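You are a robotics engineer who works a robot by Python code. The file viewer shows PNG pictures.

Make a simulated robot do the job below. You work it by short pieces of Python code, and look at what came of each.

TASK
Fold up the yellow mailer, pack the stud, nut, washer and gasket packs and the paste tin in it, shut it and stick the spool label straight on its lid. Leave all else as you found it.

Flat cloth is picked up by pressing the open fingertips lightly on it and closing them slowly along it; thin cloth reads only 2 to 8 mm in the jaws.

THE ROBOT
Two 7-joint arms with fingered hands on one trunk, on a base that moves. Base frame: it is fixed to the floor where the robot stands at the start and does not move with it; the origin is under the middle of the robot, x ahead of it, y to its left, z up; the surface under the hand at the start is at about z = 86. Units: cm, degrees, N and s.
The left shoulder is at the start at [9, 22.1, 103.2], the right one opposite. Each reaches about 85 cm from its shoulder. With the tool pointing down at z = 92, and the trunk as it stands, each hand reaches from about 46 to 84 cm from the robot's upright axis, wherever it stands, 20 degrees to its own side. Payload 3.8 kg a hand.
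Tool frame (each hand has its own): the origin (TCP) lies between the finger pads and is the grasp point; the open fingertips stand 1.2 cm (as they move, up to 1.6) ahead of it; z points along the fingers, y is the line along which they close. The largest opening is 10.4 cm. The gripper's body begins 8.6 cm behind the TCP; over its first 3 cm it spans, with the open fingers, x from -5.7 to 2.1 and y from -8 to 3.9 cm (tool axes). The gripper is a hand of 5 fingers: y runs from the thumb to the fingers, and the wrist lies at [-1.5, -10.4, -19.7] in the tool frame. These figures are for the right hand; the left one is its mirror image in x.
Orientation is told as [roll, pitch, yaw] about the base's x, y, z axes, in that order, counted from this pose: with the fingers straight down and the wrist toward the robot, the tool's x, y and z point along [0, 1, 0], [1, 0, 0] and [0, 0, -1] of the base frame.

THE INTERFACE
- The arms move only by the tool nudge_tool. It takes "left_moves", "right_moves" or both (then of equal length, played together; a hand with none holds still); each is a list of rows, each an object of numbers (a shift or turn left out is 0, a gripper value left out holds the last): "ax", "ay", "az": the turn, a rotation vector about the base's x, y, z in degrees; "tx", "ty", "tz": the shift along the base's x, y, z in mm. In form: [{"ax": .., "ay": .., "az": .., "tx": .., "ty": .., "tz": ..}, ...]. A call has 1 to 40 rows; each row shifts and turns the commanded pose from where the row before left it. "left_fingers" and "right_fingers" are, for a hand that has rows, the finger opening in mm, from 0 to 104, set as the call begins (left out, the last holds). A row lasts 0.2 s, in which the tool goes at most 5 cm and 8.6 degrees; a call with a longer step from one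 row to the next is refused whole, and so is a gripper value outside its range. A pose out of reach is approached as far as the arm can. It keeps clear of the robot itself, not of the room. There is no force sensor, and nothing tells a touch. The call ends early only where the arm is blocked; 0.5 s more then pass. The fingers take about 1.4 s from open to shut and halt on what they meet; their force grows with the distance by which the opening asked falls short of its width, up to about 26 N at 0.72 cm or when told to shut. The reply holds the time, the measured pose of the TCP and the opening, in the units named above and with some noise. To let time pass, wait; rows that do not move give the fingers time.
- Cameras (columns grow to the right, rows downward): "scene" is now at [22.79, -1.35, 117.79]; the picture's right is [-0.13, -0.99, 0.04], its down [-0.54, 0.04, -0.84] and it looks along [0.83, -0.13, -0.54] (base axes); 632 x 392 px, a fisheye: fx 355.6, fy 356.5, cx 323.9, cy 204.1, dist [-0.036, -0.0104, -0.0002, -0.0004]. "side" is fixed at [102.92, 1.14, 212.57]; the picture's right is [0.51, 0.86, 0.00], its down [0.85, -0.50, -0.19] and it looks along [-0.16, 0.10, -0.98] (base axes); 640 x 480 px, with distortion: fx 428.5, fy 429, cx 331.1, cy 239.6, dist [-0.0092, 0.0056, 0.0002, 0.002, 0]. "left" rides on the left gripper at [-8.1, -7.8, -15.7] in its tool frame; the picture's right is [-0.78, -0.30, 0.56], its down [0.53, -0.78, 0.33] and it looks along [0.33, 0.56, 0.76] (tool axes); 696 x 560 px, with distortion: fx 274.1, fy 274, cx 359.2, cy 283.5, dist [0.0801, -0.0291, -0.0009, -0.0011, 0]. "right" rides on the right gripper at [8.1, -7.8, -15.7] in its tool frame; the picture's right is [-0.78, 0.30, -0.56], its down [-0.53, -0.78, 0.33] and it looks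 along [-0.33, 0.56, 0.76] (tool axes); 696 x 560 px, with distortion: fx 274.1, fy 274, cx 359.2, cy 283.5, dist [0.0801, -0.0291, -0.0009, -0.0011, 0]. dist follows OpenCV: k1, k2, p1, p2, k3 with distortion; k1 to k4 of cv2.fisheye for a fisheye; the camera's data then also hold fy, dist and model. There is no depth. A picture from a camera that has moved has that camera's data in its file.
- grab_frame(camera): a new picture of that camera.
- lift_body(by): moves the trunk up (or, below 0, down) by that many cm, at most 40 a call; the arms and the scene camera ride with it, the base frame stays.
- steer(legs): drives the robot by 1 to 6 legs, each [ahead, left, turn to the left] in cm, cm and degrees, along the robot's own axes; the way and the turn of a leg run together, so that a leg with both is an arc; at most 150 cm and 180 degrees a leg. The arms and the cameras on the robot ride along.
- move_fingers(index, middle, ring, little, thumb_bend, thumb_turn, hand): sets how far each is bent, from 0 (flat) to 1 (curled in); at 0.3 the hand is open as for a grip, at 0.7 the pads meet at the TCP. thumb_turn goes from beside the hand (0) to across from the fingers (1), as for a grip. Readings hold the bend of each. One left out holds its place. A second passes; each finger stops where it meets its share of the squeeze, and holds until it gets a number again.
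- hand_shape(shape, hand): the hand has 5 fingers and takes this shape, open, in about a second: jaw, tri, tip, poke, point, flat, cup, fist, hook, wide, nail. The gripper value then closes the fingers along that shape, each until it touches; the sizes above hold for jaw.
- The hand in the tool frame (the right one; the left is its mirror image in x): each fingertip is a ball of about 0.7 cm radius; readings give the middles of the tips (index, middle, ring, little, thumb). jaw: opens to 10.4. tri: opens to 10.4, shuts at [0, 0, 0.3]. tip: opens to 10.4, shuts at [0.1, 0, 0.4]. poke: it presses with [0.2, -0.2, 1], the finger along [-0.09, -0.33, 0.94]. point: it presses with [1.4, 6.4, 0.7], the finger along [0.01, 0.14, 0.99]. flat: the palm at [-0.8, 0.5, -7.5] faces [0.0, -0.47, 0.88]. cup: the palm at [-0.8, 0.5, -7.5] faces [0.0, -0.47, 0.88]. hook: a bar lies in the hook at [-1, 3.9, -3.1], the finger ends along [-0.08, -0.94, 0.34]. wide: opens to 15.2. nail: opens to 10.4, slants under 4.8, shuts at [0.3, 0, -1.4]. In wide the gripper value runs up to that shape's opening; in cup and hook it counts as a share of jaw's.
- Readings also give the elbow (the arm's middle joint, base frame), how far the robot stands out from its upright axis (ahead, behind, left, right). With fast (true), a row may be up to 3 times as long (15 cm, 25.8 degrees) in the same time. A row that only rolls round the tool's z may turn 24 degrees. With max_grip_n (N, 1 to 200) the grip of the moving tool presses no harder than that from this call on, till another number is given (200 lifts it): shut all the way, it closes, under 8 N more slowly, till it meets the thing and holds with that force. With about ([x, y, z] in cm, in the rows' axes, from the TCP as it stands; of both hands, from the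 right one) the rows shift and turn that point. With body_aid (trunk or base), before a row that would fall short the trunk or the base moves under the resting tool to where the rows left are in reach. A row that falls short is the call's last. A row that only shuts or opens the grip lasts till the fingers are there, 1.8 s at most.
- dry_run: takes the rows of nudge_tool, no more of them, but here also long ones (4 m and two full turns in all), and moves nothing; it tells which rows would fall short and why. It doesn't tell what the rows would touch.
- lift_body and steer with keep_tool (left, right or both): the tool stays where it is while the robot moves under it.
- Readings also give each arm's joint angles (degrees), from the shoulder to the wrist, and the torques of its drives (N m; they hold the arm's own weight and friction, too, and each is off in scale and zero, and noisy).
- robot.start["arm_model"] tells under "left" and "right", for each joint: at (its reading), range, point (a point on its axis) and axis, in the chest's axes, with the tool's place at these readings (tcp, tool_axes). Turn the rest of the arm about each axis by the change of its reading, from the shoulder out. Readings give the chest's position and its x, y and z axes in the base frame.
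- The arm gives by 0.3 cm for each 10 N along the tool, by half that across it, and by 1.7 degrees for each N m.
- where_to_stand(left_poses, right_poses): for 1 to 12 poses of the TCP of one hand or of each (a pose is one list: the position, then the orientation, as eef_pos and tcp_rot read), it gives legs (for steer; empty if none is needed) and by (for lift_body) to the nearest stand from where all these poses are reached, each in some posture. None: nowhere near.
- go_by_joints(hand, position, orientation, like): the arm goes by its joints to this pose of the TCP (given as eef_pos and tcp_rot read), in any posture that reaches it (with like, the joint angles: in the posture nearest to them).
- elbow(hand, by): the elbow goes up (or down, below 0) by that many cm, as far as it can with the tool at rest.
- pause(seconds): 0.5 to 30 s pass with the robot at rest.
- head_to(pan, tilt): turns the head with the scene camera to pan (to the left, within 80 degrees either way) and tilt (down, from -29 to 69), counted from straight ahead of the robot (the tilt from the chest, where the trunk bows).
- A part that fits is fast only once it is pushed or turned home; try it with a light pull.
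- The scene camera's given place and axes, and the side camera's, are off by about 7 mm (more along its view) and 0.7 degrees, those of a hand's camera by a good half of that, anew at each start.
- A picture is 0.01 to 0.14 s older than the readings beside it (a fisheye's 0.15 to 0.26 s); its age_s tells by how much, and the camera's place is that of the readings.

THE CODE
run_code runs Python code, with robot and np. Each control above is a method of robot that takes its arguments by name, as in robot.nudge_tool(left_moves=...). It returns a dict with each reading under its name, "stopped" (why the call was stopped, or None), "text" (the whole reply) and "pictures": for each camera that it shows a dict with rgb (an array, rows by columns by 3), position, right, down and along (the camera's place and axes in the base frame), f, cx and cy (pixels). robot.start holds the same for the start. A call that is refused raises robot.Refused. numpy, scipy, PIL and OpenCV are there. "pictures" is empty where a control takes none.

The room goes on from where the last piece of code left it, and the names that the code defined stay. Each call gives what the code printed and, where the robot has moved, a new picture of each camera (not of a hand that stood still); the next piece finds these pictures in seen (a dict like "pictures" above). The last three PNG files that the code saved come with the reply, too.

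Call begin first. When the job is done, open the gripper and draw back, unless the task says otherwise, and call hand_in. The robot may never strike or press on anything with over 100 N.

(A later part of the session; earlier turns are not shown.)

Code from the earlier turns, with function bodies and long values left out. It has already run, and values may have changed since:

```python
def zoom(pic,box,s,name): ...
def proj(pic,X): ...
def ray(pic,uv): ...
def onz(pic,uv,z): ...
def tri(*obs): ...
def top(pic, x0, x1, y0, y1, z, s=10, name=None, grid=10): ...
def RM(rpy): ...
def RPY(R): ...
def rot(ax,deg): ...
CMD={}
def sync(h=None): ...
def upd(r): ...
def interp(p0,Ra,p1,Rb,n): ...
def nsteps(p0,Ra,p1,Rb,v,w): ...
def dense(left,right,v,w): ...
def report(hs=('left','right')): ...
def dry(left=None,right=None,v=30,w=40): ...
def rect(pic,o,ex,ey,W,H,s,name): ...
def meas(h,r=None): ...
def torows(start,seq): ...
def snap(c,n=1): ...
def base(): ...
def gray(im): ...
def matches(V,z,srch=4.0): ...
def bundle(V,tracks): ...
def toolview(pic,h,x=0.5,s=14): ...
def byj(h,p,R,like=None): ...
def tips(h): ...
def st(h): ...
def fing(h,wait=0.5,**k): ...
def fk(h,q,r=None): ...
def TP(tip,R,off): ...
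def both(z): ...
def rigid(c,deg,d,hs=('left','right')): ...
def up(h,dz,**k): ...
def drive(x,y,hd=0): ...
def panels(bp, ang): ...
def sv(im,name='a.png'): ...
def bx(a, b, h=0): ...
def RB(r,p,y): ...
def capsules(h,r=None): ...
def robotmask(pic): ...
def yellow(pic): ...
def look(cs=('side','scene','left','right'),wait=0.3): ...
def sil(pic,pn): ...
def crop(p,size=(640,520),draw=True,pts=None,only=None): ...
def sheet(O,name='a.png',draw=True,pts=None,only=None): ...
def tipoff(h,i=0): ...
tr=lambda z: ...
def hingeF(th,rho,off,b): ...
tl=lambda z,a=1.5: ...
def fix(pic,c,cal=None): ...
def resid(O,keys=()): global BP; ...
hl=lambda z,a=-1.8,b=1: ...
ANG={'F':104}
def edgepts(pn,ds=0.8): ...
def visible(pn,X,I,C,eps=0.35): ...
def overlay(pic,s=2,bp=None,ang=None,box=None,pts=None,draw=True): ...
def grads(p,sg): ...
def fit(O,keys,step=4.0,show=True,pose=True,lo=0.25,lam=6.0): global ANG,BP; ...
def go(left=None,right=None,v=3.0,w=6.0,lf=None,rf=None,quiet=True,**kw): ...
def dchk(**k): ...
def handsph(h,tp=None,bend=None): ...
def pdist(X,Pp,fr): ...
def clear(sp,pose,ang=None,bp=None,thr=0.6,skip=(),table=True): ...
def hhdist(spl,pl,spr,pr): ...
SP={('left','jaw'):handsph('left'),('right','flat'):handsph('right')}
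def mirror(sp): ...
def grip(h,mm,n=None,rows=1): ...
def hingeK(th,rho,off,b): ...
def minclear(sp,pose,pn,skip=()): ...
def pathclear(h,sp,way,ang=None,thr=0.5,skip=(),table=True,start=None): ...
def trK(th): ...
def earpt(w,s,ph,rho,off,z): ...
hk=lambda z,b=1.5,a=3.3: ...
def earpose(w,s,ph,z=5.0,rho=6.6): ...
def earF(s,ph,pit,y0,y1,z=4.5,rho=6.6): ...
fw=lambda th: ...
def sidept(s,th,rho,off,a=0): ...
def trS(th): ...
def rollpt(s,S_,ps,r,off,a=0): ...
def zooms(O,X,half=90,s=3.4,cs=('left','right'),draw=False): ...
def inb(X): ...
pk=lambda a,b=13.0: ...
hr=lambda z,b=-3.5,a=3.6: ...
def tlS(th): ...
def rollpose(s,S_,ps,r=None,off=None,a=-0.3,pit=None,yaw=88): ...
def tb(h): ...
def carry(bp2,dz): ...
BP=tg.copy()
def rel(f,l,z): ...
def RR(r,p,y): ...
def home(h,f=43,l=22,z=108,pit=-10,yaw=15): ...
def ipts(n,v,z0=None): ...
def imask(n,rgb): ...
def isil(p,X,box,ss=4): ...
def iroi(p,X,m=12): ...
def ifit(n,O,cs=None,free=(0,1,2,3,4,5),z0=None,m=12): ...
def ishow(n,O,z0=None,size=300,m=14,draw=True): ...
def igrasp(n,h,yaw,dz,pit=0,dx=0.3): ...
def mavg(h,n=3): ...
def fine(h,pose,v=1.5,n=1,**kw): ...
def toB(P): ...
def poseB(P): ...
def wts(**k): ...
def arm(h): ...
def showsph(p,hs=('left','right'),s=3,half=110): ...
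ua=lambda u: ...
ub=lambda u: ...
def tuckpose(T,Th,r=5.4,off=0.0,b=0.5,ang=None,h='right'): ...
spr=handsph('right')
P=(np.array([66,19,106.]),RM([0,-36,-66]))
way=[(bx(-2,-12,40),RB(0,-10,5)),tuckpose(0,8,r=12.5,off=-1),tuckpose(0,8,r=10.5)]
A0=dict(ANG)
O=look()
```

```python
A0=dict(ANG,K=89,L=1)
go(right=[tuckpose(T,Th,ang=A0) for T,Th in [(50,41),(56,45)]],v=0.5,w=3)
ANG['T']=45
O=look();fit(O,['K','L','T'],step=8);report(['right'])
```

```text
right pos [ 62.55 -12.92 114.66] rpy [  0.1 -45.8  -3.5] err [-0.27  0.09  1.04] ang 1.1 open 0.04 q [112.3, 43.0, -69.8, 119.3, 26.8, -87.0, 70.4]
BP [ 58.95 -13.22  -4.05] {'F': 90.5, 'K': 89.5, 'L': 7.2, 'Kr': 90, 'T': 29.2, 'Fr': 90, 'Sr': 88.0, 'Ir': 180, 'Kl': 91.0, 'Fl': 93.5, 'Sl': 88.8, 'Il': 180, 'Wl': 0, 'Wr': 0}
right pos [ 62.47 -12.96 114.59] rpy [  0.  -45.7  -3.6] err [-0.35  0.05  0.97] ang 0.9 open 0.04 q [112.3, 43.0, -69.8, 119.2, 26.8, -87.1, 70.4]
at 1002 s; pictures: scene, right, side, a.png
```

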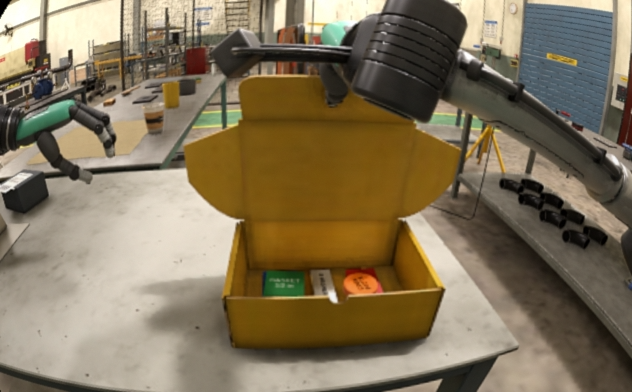

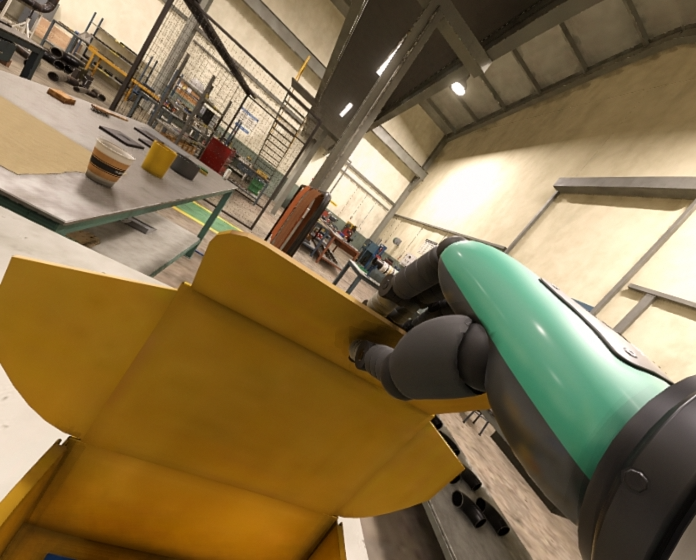

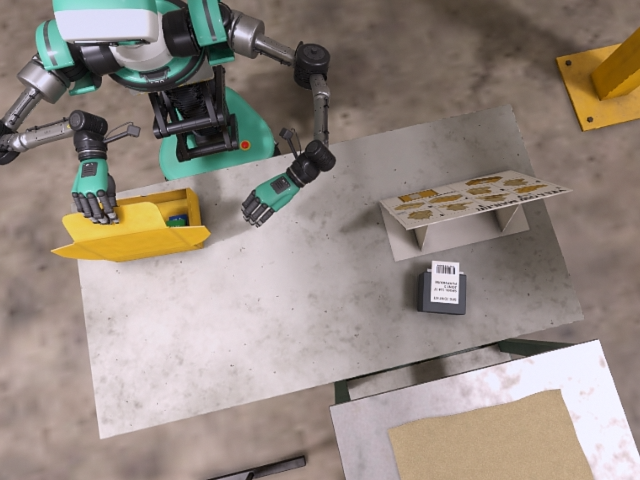

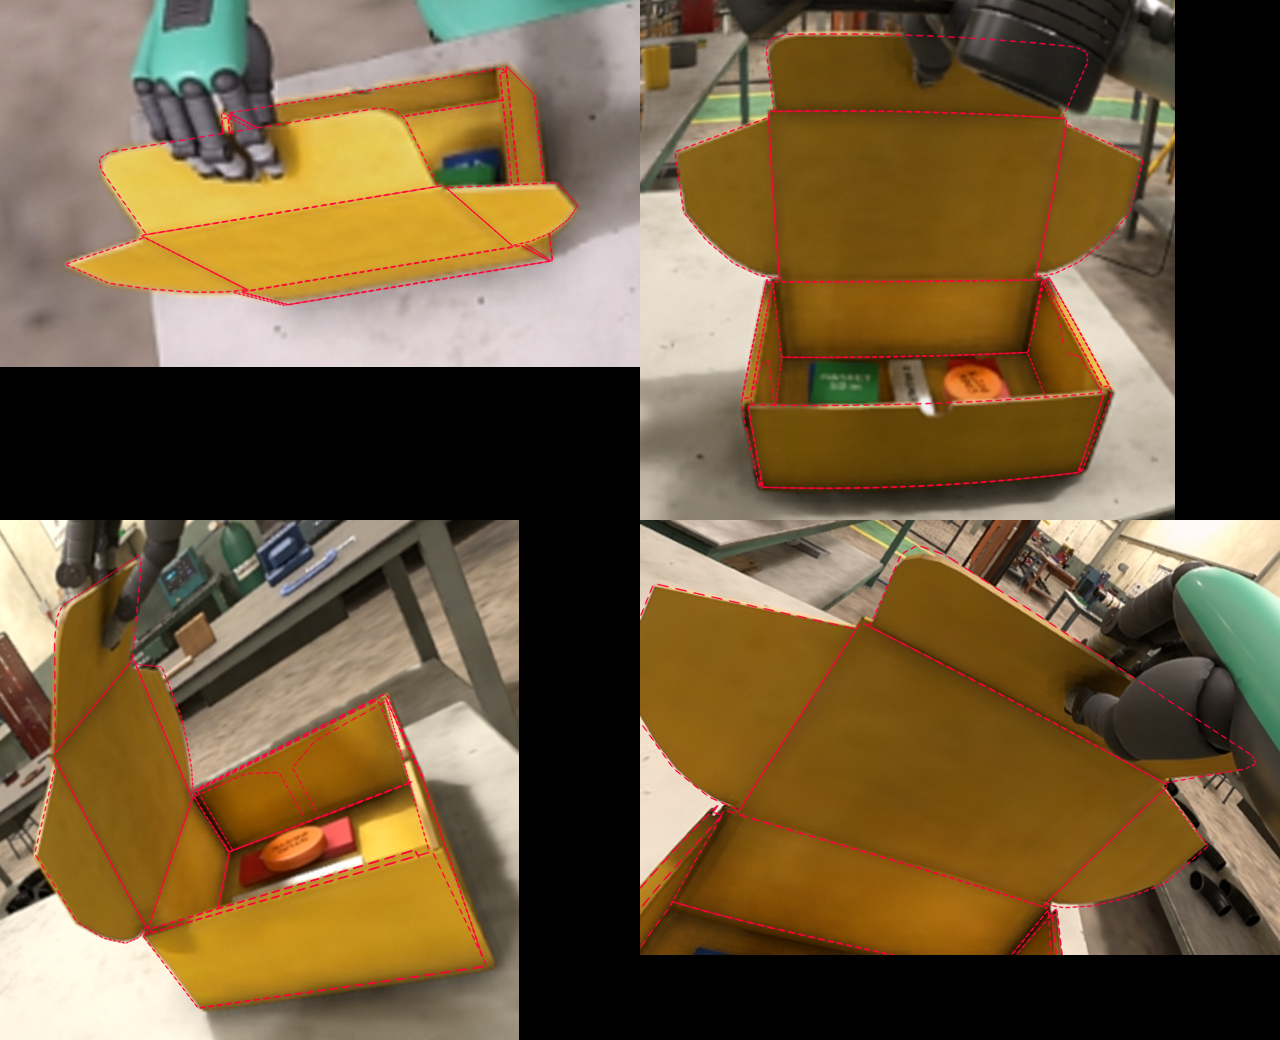

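```python
go(right=[tuckpose(T,Th,ang=A0) for T,Th in [(64,50),(72,56),(80,62),(90,69)]],v=0.6,w=3)
ANG['T']=75
O=look();fit(O,['K','L','T'],step=8);report(['right'])
```

```text
right pos [ 61.71 -12.98 111.28] rpy [ -0.7 -69.7  -3.1] err [-0.26 -0.05  0.68] ang 0.8 open 0.03 q [102.7, 48.1, -82.3, 129.7, -13.4, -84.2, 85.7]
BP [ 58.95 -13.22  -3.82] {'F': 90.5, 'K': 88.8, 'L': 3.5, 'Kr': 90, 'T': 79.8, 'Fr': 90, 'Sr': 88.0, 'Ir': 180, 'Kl': 91.0, 'Fl': 93.5, 'Sl': 88.8, 'Il': 180, 'Wl': 0, 'Wr': 0}
right pos [ 61.71 -12.98 111.26] rpy [ -0.7 -69.7  -3.1] err [-0.26 -0.05  0.66] ang 0.8 open 0.03 q [102.6, 48.1, -82.4, 129.6, -13.5, -84.2, 85.7]
at 1004 s; pictures: scene, right, side, a.png
```

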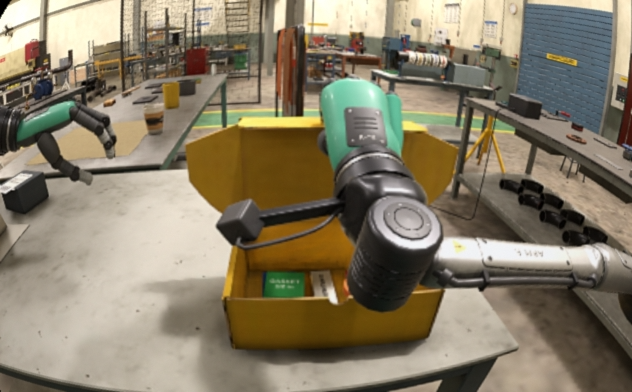

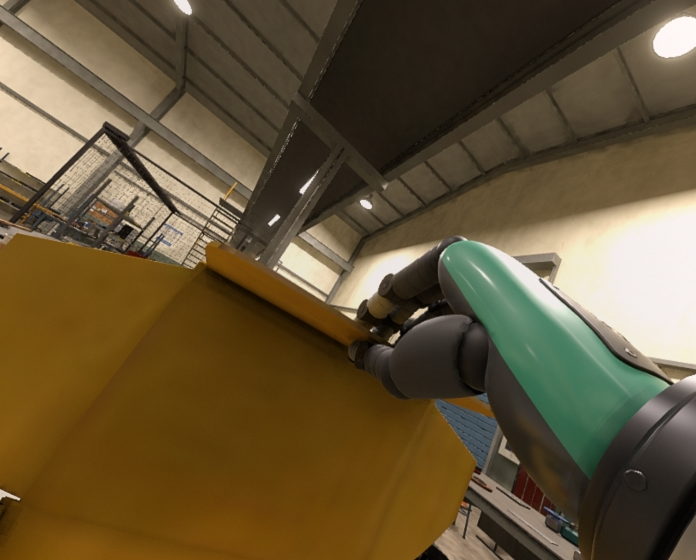

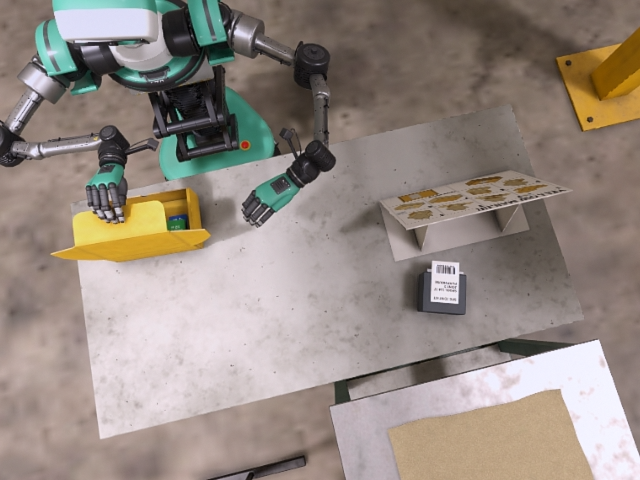

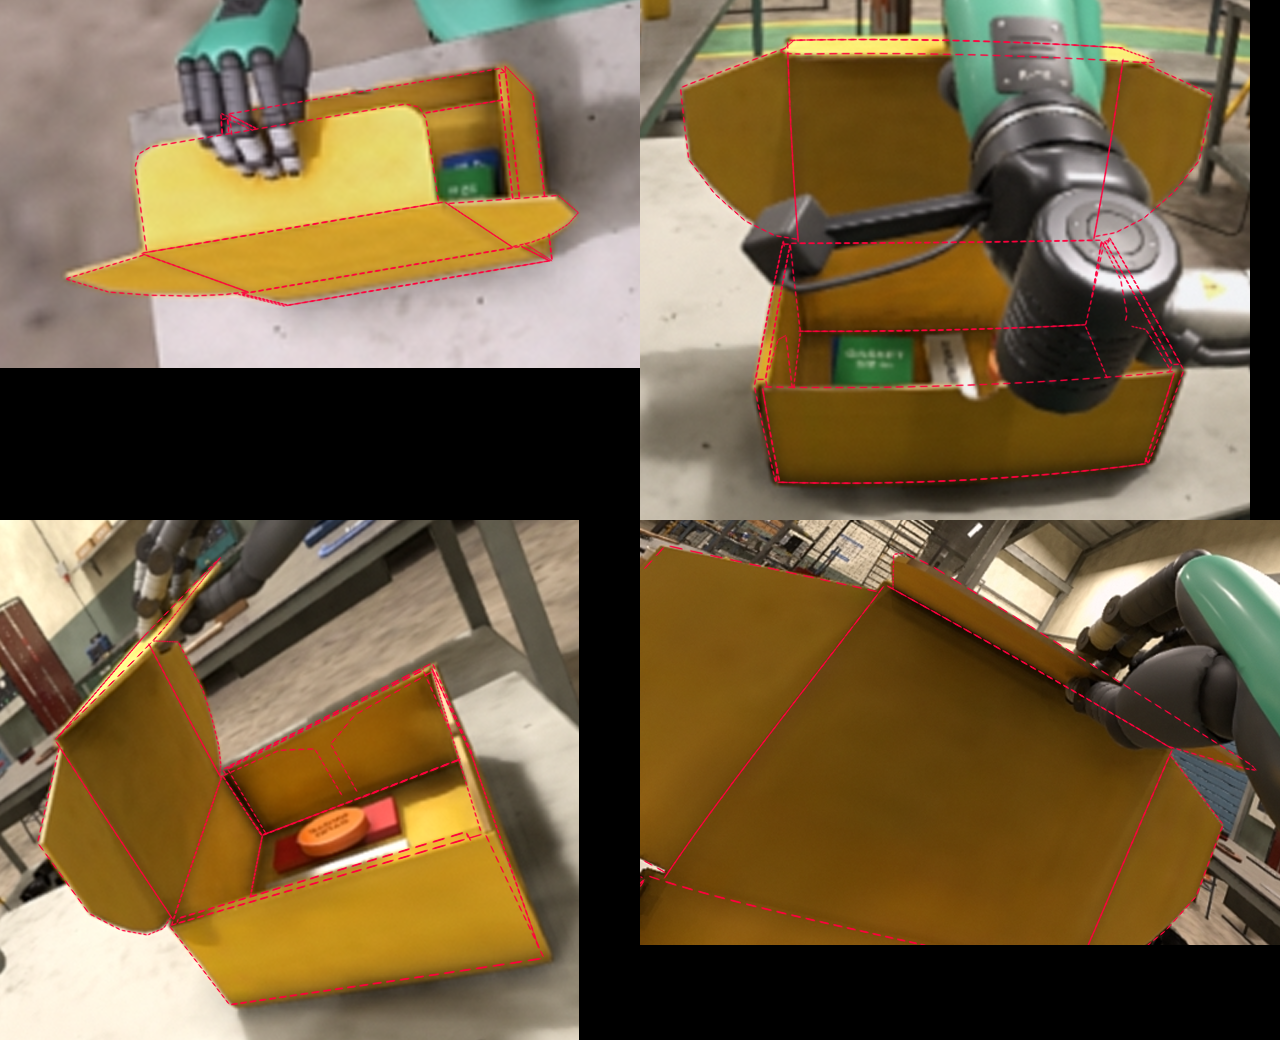

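```python
wy=[tuckpose(T,Th,ang=A0) for T,Th in [(100,74),(109,78)]];dchk(right=wy)
go(right=wy,v=0.6,w=3)
ANG['T']=99
O=look();fit(O,['K','L','T'],step=4,show=False);report(['right']);s1=crop(O['left'],draw=True)
go(right=[tuckpose(T,Th,ang=A0) for T,Th in [(95,72),(82,68),(72,65)]],v=0.8,w=3)
grip('right',15,rows=2);grip('right',42,rows=2)
ANG['T']=70
O=look();fit(O,['K','L','T'],step=8);report(['right'])
```

```text
right pos [ 61.99 -13.05 109.81] rpy [  0.1 -79.8  -3.8] err [-0.27 -0.11  0.97] ang 1.8 open 0.09 q [99.5, 48.0, -89.0, 127.6, -31.5, -84.4, 93.1]
BP [ 58.72 -13.22  -3.97] {'F': 90.5, 'K': 88.8, 'L': 2.2, 'Kr': 90, 'T': 96.8, 'Fr': 90, 'Sr': 88.0, 'Ir': 180, 'Kl': 91.0, 'Fl': 93.5, 'Sl': 88.8, 'Il': 180, 'Wl': 0, 'Wr': 0}
right pos [ 62.01 -13.04 109.79] rpy [  0.2 -79.9  -3.7] err [-0.26 -0.09  0.95] ang 1.9 open 0.08 q [99.4, 48.0, -89.1, 127.6, -31.6, -84.3, 93.2]
right open 1.54 [0.64, 0.64, 0.64, 0.65, 0.65, 1.0] [[0.68, 1.5, 0.41], [-1.12, 1.51, 0.35], [-2.83, 1.49, -0.01], [-4.24, 1.67, -1.19], [0.02, -1.48, 0.26]]
right open 4.15 [0.54, 0.54, 0.54, 0.54, 0.54, 1.0] [[0.64, 2.76, 0.38], [-1.03, 2.77, 0.32], [-2.79, 2.88, 0.02], [-4.22, 3.11, -1.21], [-0.04, -2.92, 0.35]]
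BP [ 58.72 -13.19  -3.75] {'F': 90.5, 'K': 82.2, 'L': 8.7, 'Kr': 90, 'T': 58.5, 'Fr': 90, 'Sr': 88.0, 'Ir': 180, 'Kl': 91.0, 'Fl': 93.5, 'Sl': 88.8, 'Il': 180, 'Wl': 0, 'Wr': 0}
right pos [ 62.05 -12.91 112.33] rpy [  0.3 -65.   -3.9] err [0.04 0.04 0.06] ang 0.4 open 4.15 q [105.6, 47.4, -79.8, 128.6, -4.2, -84.4, 83.0]
at 1011 s; pictures: scene, right, side, a.png
```

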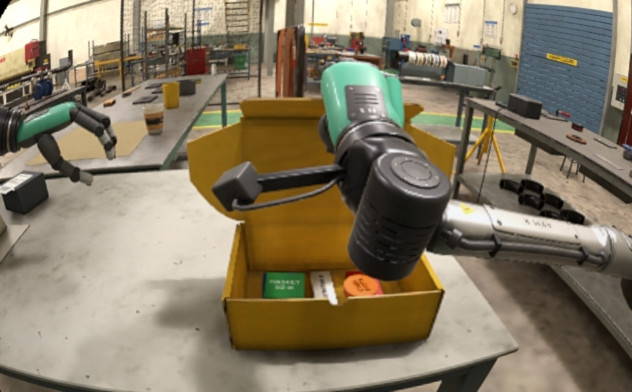

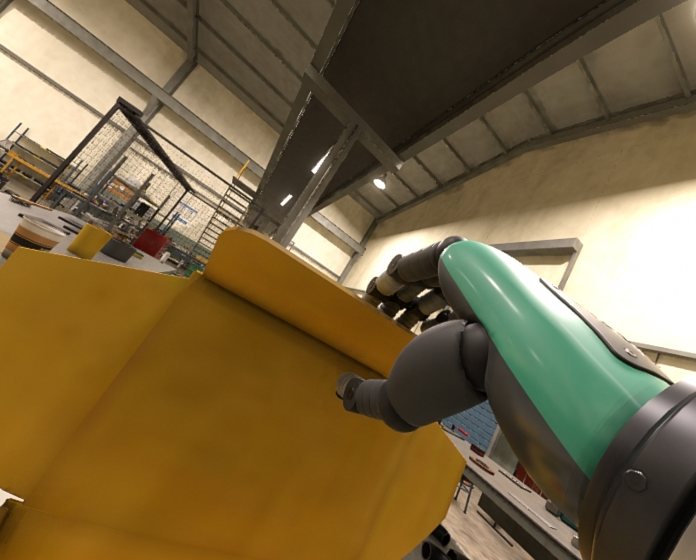

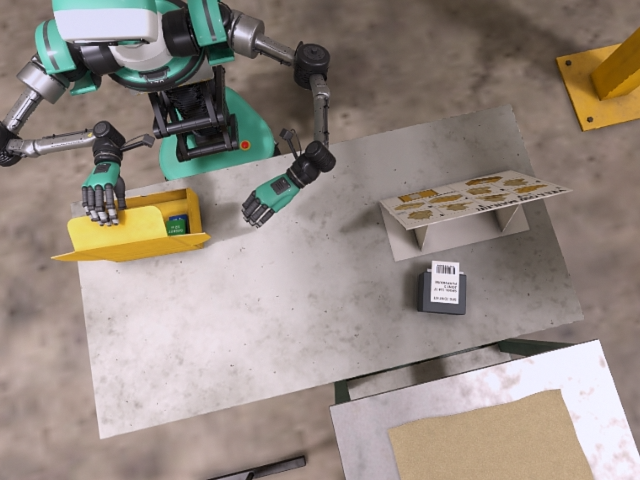

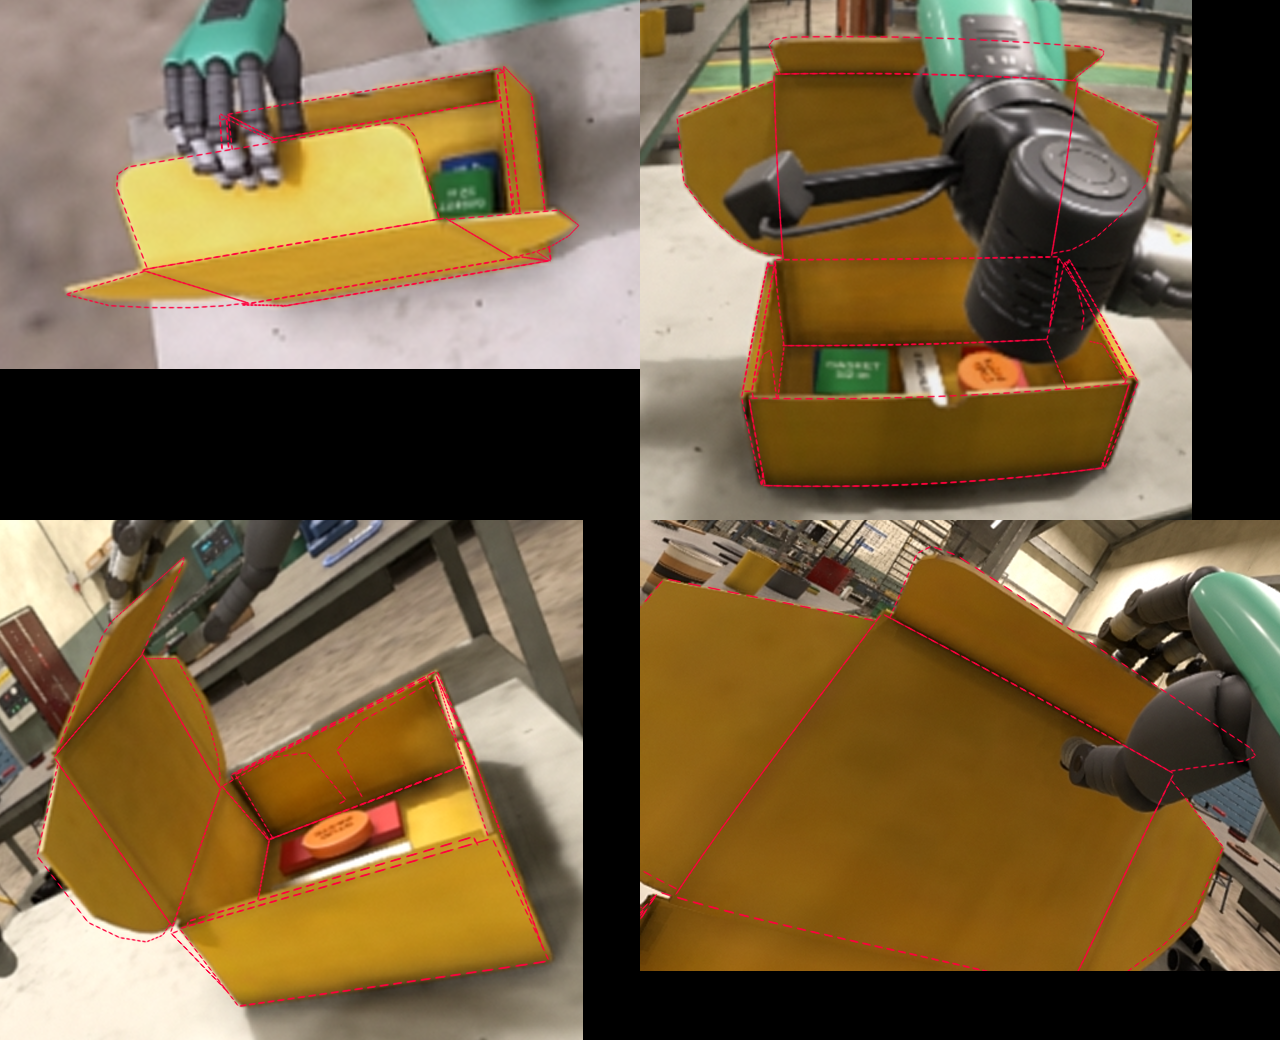

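```python
p,R=CMD['right']
wy=[(p-R[:,2]*5+[0,0,0.5],R),(p-R[:,2]*7+[0,-12,2],RM([0,-50,15])),(np.array([52,-42,108.]),RM([0,-35,50]))]
ANG.update(K=87,L=2,T=61)
print(pathclear('right',handsph('right'),wy,thr=1.0));dchk(right=wy);go(right=wy,v=2.5,w=6)
O=look();fit(O,[('K','L',1.5),'K','L','T','Wl','Wr'],step=2)
```

```text
{(0, 'T:idx'): 0.6, (0, 'T:mid'): 0.6, (0, 'T:ring'): 0.7, (0, 'T:lit'): 0.9}
BP [ 58.72 -13.26  -3.75] {'F': 90.5, 'K': 86.5, 'L': 1.8, 'Kr': 90, 'T': 61.8, 'Fr': 90, 'Sr': 88.0, 'Ir': 180, 'Kl': 91.0, 'Fl': 93.5, 'Sl': 88.8, 'Il': 180, 'Wl': 0.2, 'Wr': 1.5}
at 1016 s; pictures: scene, right, side, a.png
```

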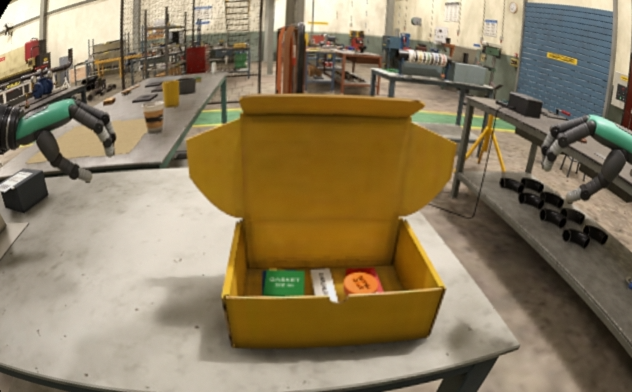

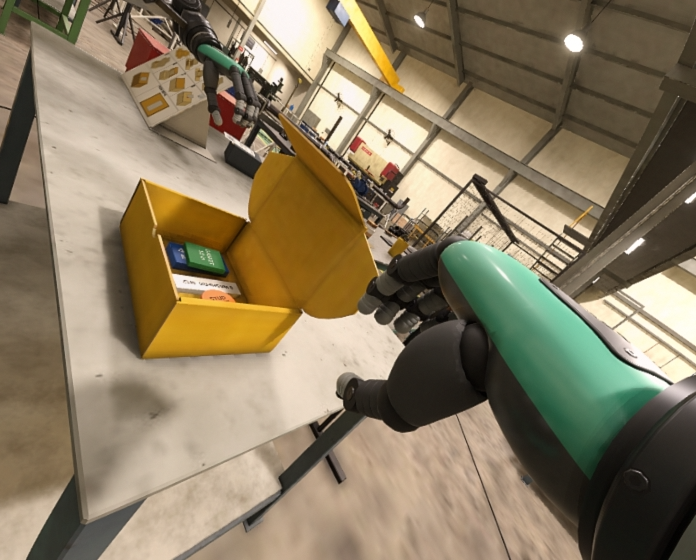

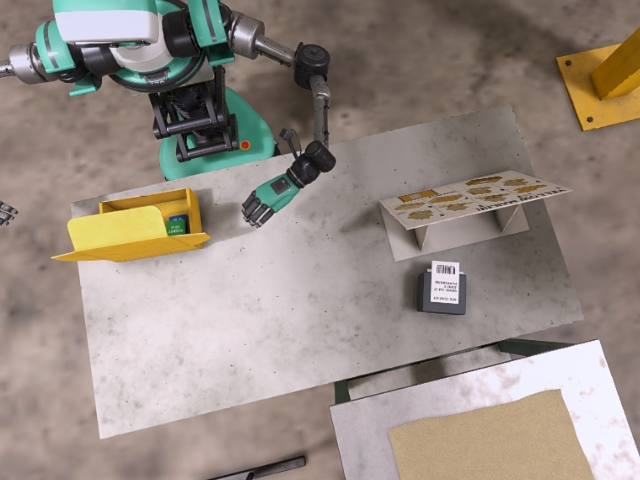

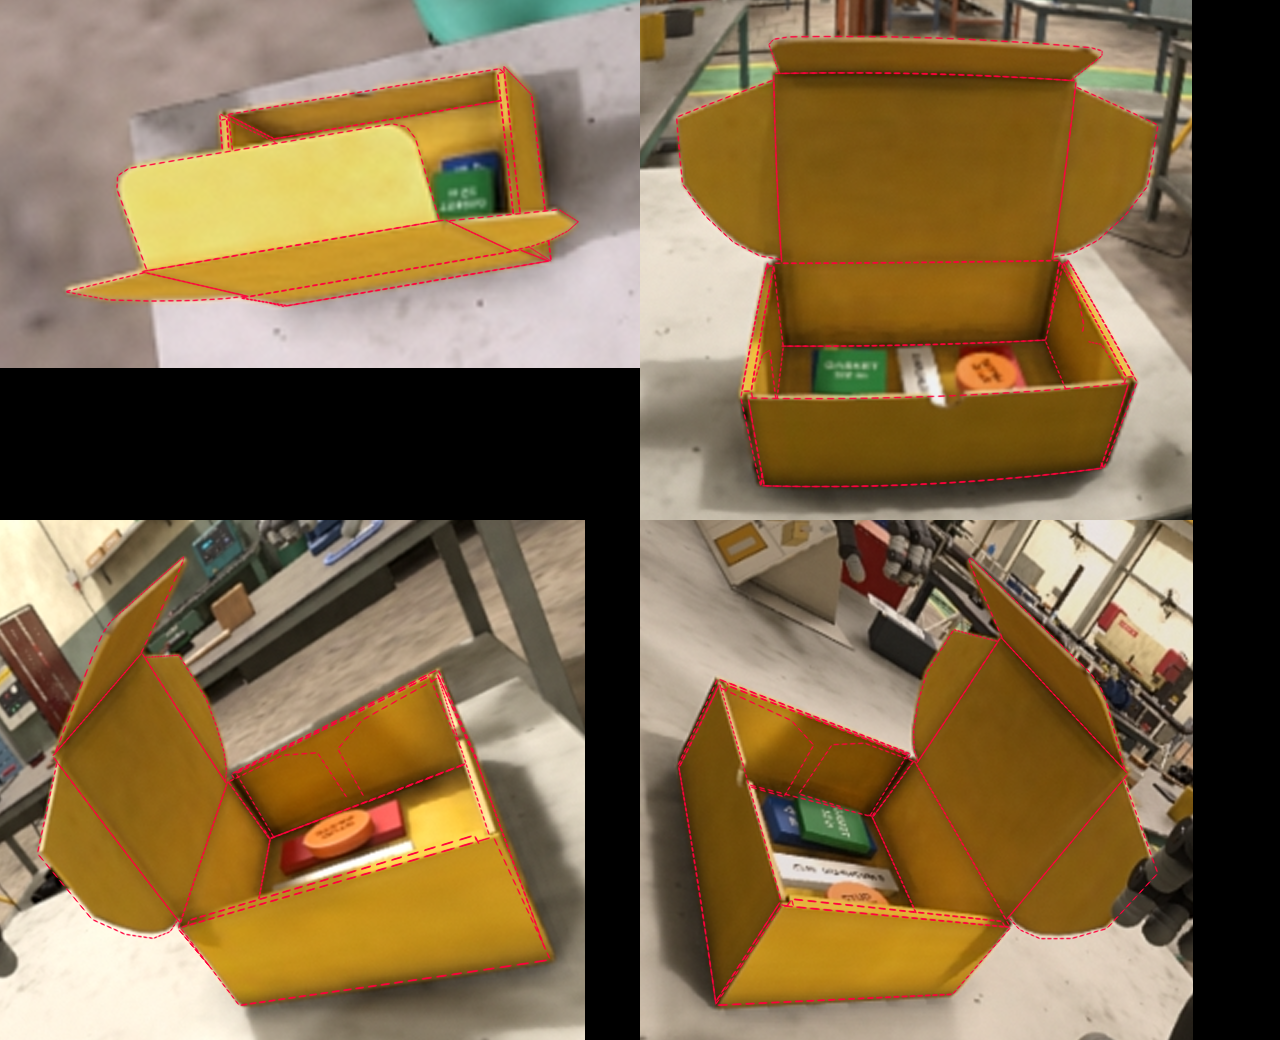

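```python
ANG.update(Wl=0,Wr=0)
go(left=(np.array([54,22,108.]),RM([0,-35,-55])),v=3.5)
drive(4,-9.7,-3.7)
for h in('left','right'):
    upd(robot.hand_shape(shape='tri',hand=h));grip(h,3,n=200,rows=3);SP[h,'tri0']=handsph(h);grip(h,36,rows=2);SP[h,'tri36']=handsph(h)
O=look();resid(O,[])
def wingpose(s,W,Wh,L,K=None,tau=50,u=11,v=5.3,off=0,back=0):
    c='lr'[s<0];an=dict(ANG,L=L,K=ANG['K'] if K is None else K)
    o,hh,d,n=panels(BP,dict(an,**{'W'+c:W}))['W'+c][1];p=o+hh*u+d*v-n*off
    o,hh,d,n=panels(BP,dict(an,**{'W'+c:Wh}))['W'+c][1];t=np.radians(tau)
    z=-(d*np.cos(t)+hh*np.sin(t));y=-n;R=np.c_[np.cross(y,z),y,z]
    return (p-z*back,R)
for tau in (45,55,62):
  for u,v in ((11,5.3),(11.5,5.8)):
    print('tau',tau,u,v)
    for W,Wh,L in [(0,10,-4),(50,40,-4),(98,70,-4),(98,70,25),(98,70,40),(98,70,48)]:
        an=dict(ANG,Wl=W,Wr=W,L=L);Pl,Pr=[wingpose(s,W,Wh,L,tau=tau,u=u,v=v) for s in(1,-1)]
        print('  ',W,L,clear(SP['right','tri0'],Pr,an,thr=1.2,skip=('Wr',)),'hh',hhdist(SP['left','tri0'],Pl,SP['right','tri0'],Pr))
```

```text
base [ 4.18 -9.74 -3.7 ] [57.6, 37.1, 57.3, 61.6]
left open 0.32 [0.69, 0.69, 0.95, 0.96, 0.69, 1.0] [[-0.92, 0.84, 0.39], [0.88, 0.93, 0.42], [2.5, -0.8, -5.56], [3.76, -0.92, -6.04], [0.0, -1.02, 0.27]]
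left open 3.48 [0.56, 0.56, 0.95, 0.96, 0.57, 1.0] [[-0.82, 2.52, 0.4], [0.85, 2.5, 0.39], [2.5, -0.8, -5.56], [3.76, -0.92, -6.04], [0.0, -2.62, 0.31]]
right open 0.26 [0.7, 0.69, 0.96, 0.97, 0.69, 1.0] [[0.86, 0.8, 0.42], [-0.91, 0.78, 0.41], [-2.51, -0.76, -5.58], [-3.66, -0.78, -6.31], [0.0, -0.74, 0.25]]
right open 3.65 [0.56, 0.56, 0.95, 0.96, 0.56, 1.0] [[0.84, 2.53, 0.42], [-0.94, 2.6, 0.38], [-2.51, -0.66, -5.51], [-3.69, -0.78, -6.19], [-0.09, -2.59, 0.36]]
BP [ 58.72 -13.19  -3.75] {'F': 90.5, 'K': 86.5, 'L': 1.8, 'Kr': 90, 'T': 61.8, 'Fr': 90, 'Sr': 88.0, 'Ir': 180, 'Kl': 91.0, 'Fl': 93.5, 'Sl': 88.8, 'Il': 180, 'Wl': 0, 'Wr': 0}
BP [ 58.72 -13.22  -3.97] {'F': 90.5, 'K': 86.5, 'L': 1.8, 'Kr': 90, 'T': 61.8, 'Fr': 90, 'Sr': 88.0, 'Ir': 180, 'Kl': 91.0, 'Fl': 93.5, 'Sl': 88.8, 'Il': 180, 'Wl': 0, 'Wr': 0}
tau 45 11 5.3
   0 -4 {} hh 31.1
   50 -4 {} hh 24.1
   98 -4 {} hh 6.0
   98 25 {} hh 6.0
   98 40 {} hh 6.0
   98 48 {'F:ring': 0.8, 'F:lit': 0.1, 'Fr:ring': 1.1, 'Fr:lit': 0.3, 'Sr:ring': 0.8, 'Sr:lit': -0.2, 'Mr:ring': 0.7, 'Mr:lit': -0.2, 'Ir:ring': 0.7, 'Ir:lit': 0.3} hh 6.0
tau 45 11.5 5.8
   0 -4 {} hh 32.1
   50 -4 {} hh 24.7
   98 -4 {} hh 5.8
   98 25 {} hh 5.8
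   98 40 {} hh 5.8
   98 48 {'F:ring': 1.0, 'F:lit': 0.4, 'Fr:lit': 0.5, 'Sr:ring': 0.8, 'Sr:lit': -0.2, 'Mr:ring': 0.8, 'Mr:lit': -0.2, 'Ir:ring': 0.8, 'Ir:lit': 0.3} hh 5.8
tau 55 11 5.3
   0 -4 {} hh 31.1
   50 -4 {} hh 19.3
   98 -4 {} hh 3.8
   98 25 {} hh 3.8
   98 40 {} hh 3.8
   98 48 {'F:lit': 1.1, 'Sr:lit': 0.6, 'Mr:lit': 0.6, 'Ir:lit': 0.8} hh 3.8
tau 55 11.5 5.8
   0 -4 {} hh 32.1
   50 -4 {} hh 19.9
   98 -4 {} hh 3.7
   98 25 {} hh 3.7
   98 40 {} hh 3.7
   98 48 {'F:lit': 0.9, 'Fr:lit': 1.2, 'Sr:lit': 0.6, 'Mr:lit': 0.7, 'Ir:lit': 0.9} hh 3.7
tau 62 11 5.3
   0 -4 {} hh 27.6
   50 -4 {} hh 15.8
   98 -4 {'T:thumb': 1.1} hh 2.3
   98 25 {'T:thumb': 1.1} hh 2.3
   98 40 {'T:thumb': 1.1} hh 2.3
   98 48 {'T:thumb': 1.1, 'Sr:lit': 1.2, 'Mr:lit': 1.2} hh 2.3
tau 62 11.5 5.8
   0 -4 {} hh 28.6
   50 -4 {} hh 16.5
   98 -4 {} hh 2.1
   98 25 {} hh 2.1
   98 40 {} hh 2.1
   98 48 {} hh 2.1
at 1033 s; pictures: scene, right, left, side
```

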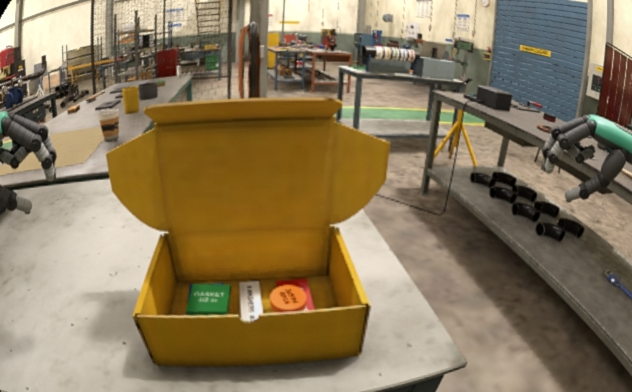

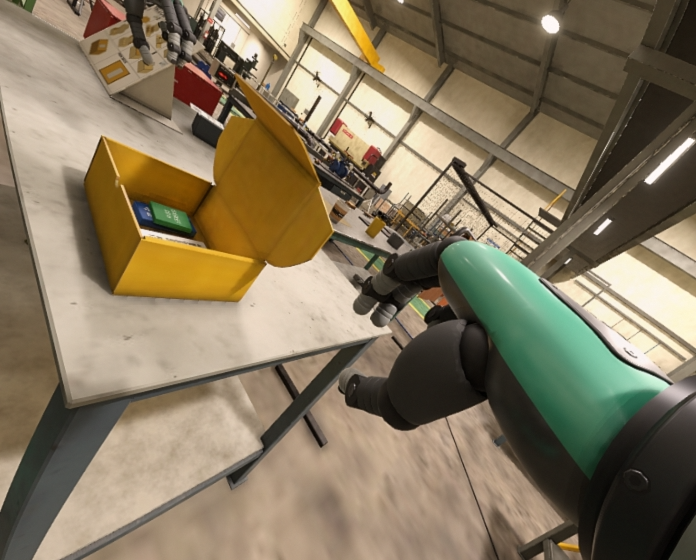

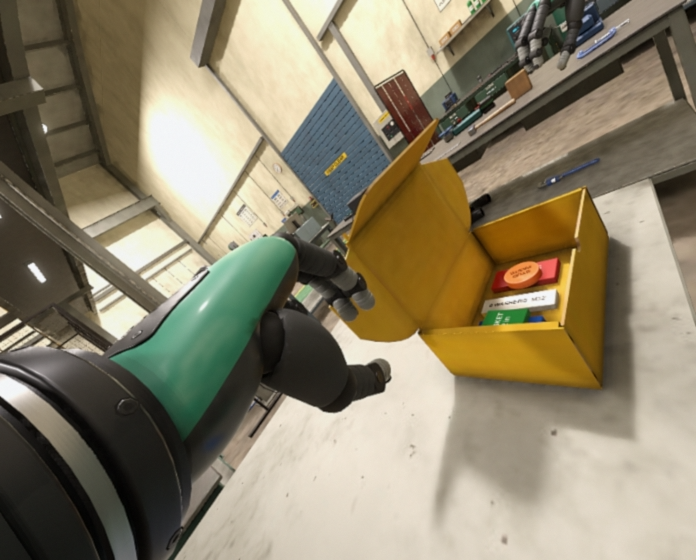

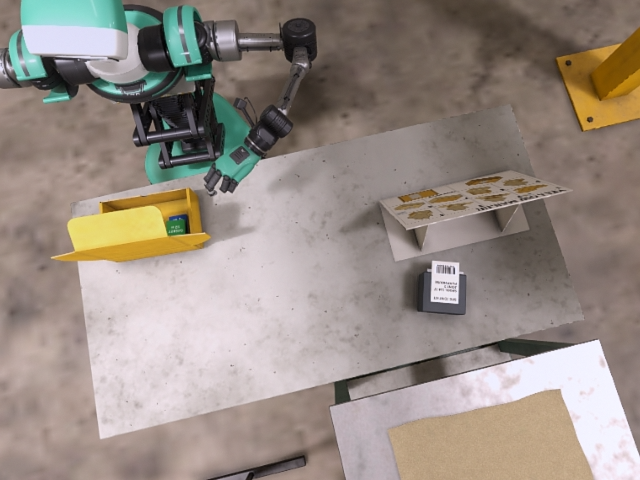

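```python
WK=dict(tau=47,u=11.2,v=5.5)
def both(*a,**k): return [wingpose(s,*a,**dict(WK,**k)) for s in(1,-1)]
def LR(lst): return dict(left=[p[0] for p in lst],right=[p[1] for p in lst])
pre=[both(0,8,1.8,back=9,off=-3),both(0,8,1.8,back=6),both(0,8,1.8)]
fold=[both(W,Wh,-4) for W,Wh in[(0,8),(20,20),(40,35),(60,48),(80,58),(102,66)]]
pull=[both(102,66,L,K=K) for L,K in[(10,88),(20,89),(30,90),(40,90)]]
drive(-1,-9.3,-3.7)
print(pathclear('left',SP['left','tri36'],LR(pre)['left'],thr=1),pathclear('right',SP['right','tri36'],LR(pre)['right'],thr=1))
print(dry(**LR(pre+fold+pull)))
```

```text
base [-0.5  -9.72 -3.6 ] [56.5, 35.0, 57.3, 61.5]
{} {}
every row is in reach
left fingertips at the last pose, as now bent (base frame): [[54.8, -17.8, 101.1], [54.8, -17.3, 99.5], [48.3, -15.6, 98.1], [47.7, -15.0, 97.0], [51.5, -21.2, 99.0]]
right fingertips at the last pose, as now bent (base frame): [[45.7, -41.3, 101.1], [45.4, -41.7, 99.4], [39.4, -38.6, 98.0], [38.5, -38.7, 96.9], [45.6, -36.6, 98.9]]
at 1034 s; pictures: scene, right, left, side
```

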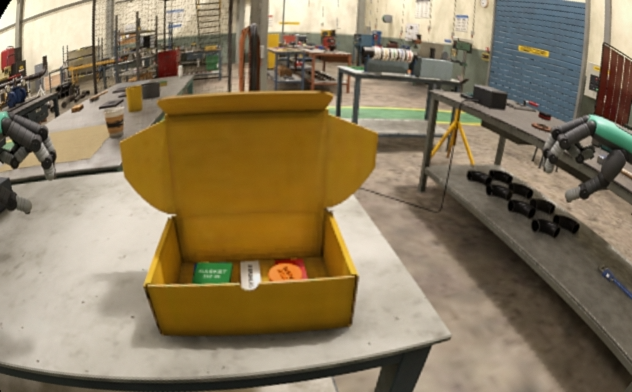

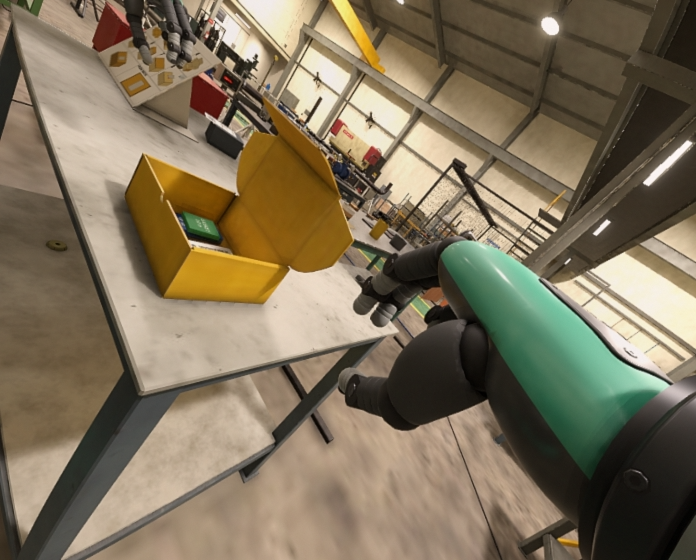

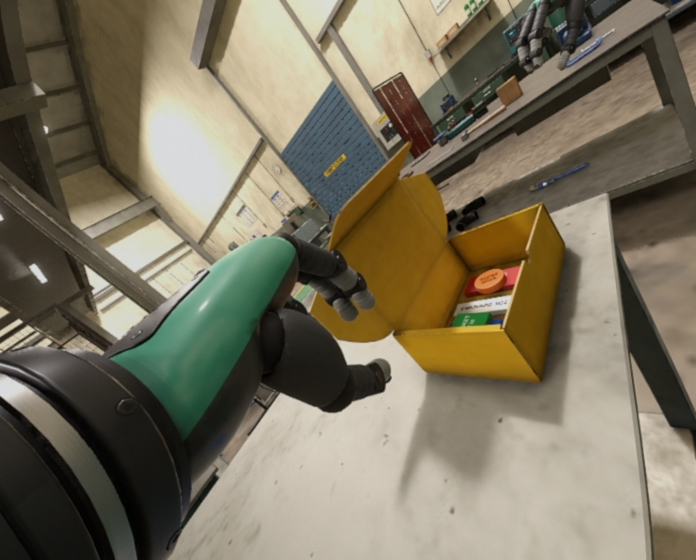

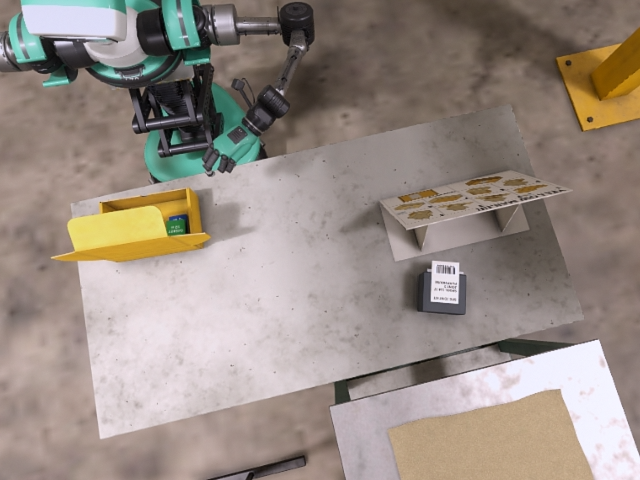

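```python
O=look();resid(O,[])
pre=[both(0,8,1.8,back=9,off=-3),both(0,8,1.8,back=6),both(0,8,1.8)]
go(**LR(pre[:2]),v=3,w=6)
go(**LR(pre[2:]),v=1.5,w=6)
def fine2(PP,lim=0.5):
    e={h:mavg(h,2)-P[0] for h,P in zip(('left','right'),PP)};print({h:v.round(2) for h,v in e.items()})
    go(**{h:(CMD[h][0]-np.clip(e[h],-lim,lim),CMD[h][1]) for h in e},v=1)
fine2(pre[2])
O=look();fit(O,['L']);report()
```

```text
BP [ 58.72 -13.22  -3.83] {'F': 90.5, 'K': 86.5, 'L': 1.8, 'Kr': 90, 'T': 61.8, 'Fr': 90, 'Sr': 88.0, 'Ir': 180, 'Kl': 91.0, 'Fl': 93.5, 'Sl': 88.8, 'Il': 180, 'Wl': 0, 'Wr': 0}
BP [ 58.72 -13.19  -3.75] {'F': 90.5, 'K': 86.5, 'L': 1.8, 'Kr': 90, 'T': 61.8, 'Fr': 90, 'Sr': 88.0, 'Ir': 180, 'Kl': 91.0, 'Fl': 93.5, 'Sl': 88.8, 'Il': 180, 'Wl': 0, 'Wr': 0}
{'left': array([-0.07,  0.02,  0.2 ]), 'right': array([-0.02, -0.1 ,  0.02])}
BP [ 58.76 -13.19  -3.75] {'F': 90.5, 'K': 86.5, 'L': 1.2, 'Kr': 90, 'T': 61.8, 'Fr': 90, 'Sr': 88.0, 'Ir': 180, 'Kl': 91.0, 'Fl': 93.5, 'Sl': 88.8, 'Il': 180, 'Wl': 0, 'Wr': 0}
left pos [ 68.9    3.42 105.7 ] rpy [-42.7   1.8   3.9] err [-0.12  0.06  0.22] ang 0.3 open 3.48 q [105.2, 49.9, -67.9, 79.9, 91.8, -60.0, 52.0]
right pos [ 66.73 -31.05 105.66] rpy [ 42.6   1.5 -11.6] err [ 0.05 -0.11  0.  ] ang 0.3 open 3.65 q [110.5, 50.9, -75.7, 80.2, 95.3, -56.6, 52.5]
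at 1043 s; pictures: scene, right, left, side, a.png
```

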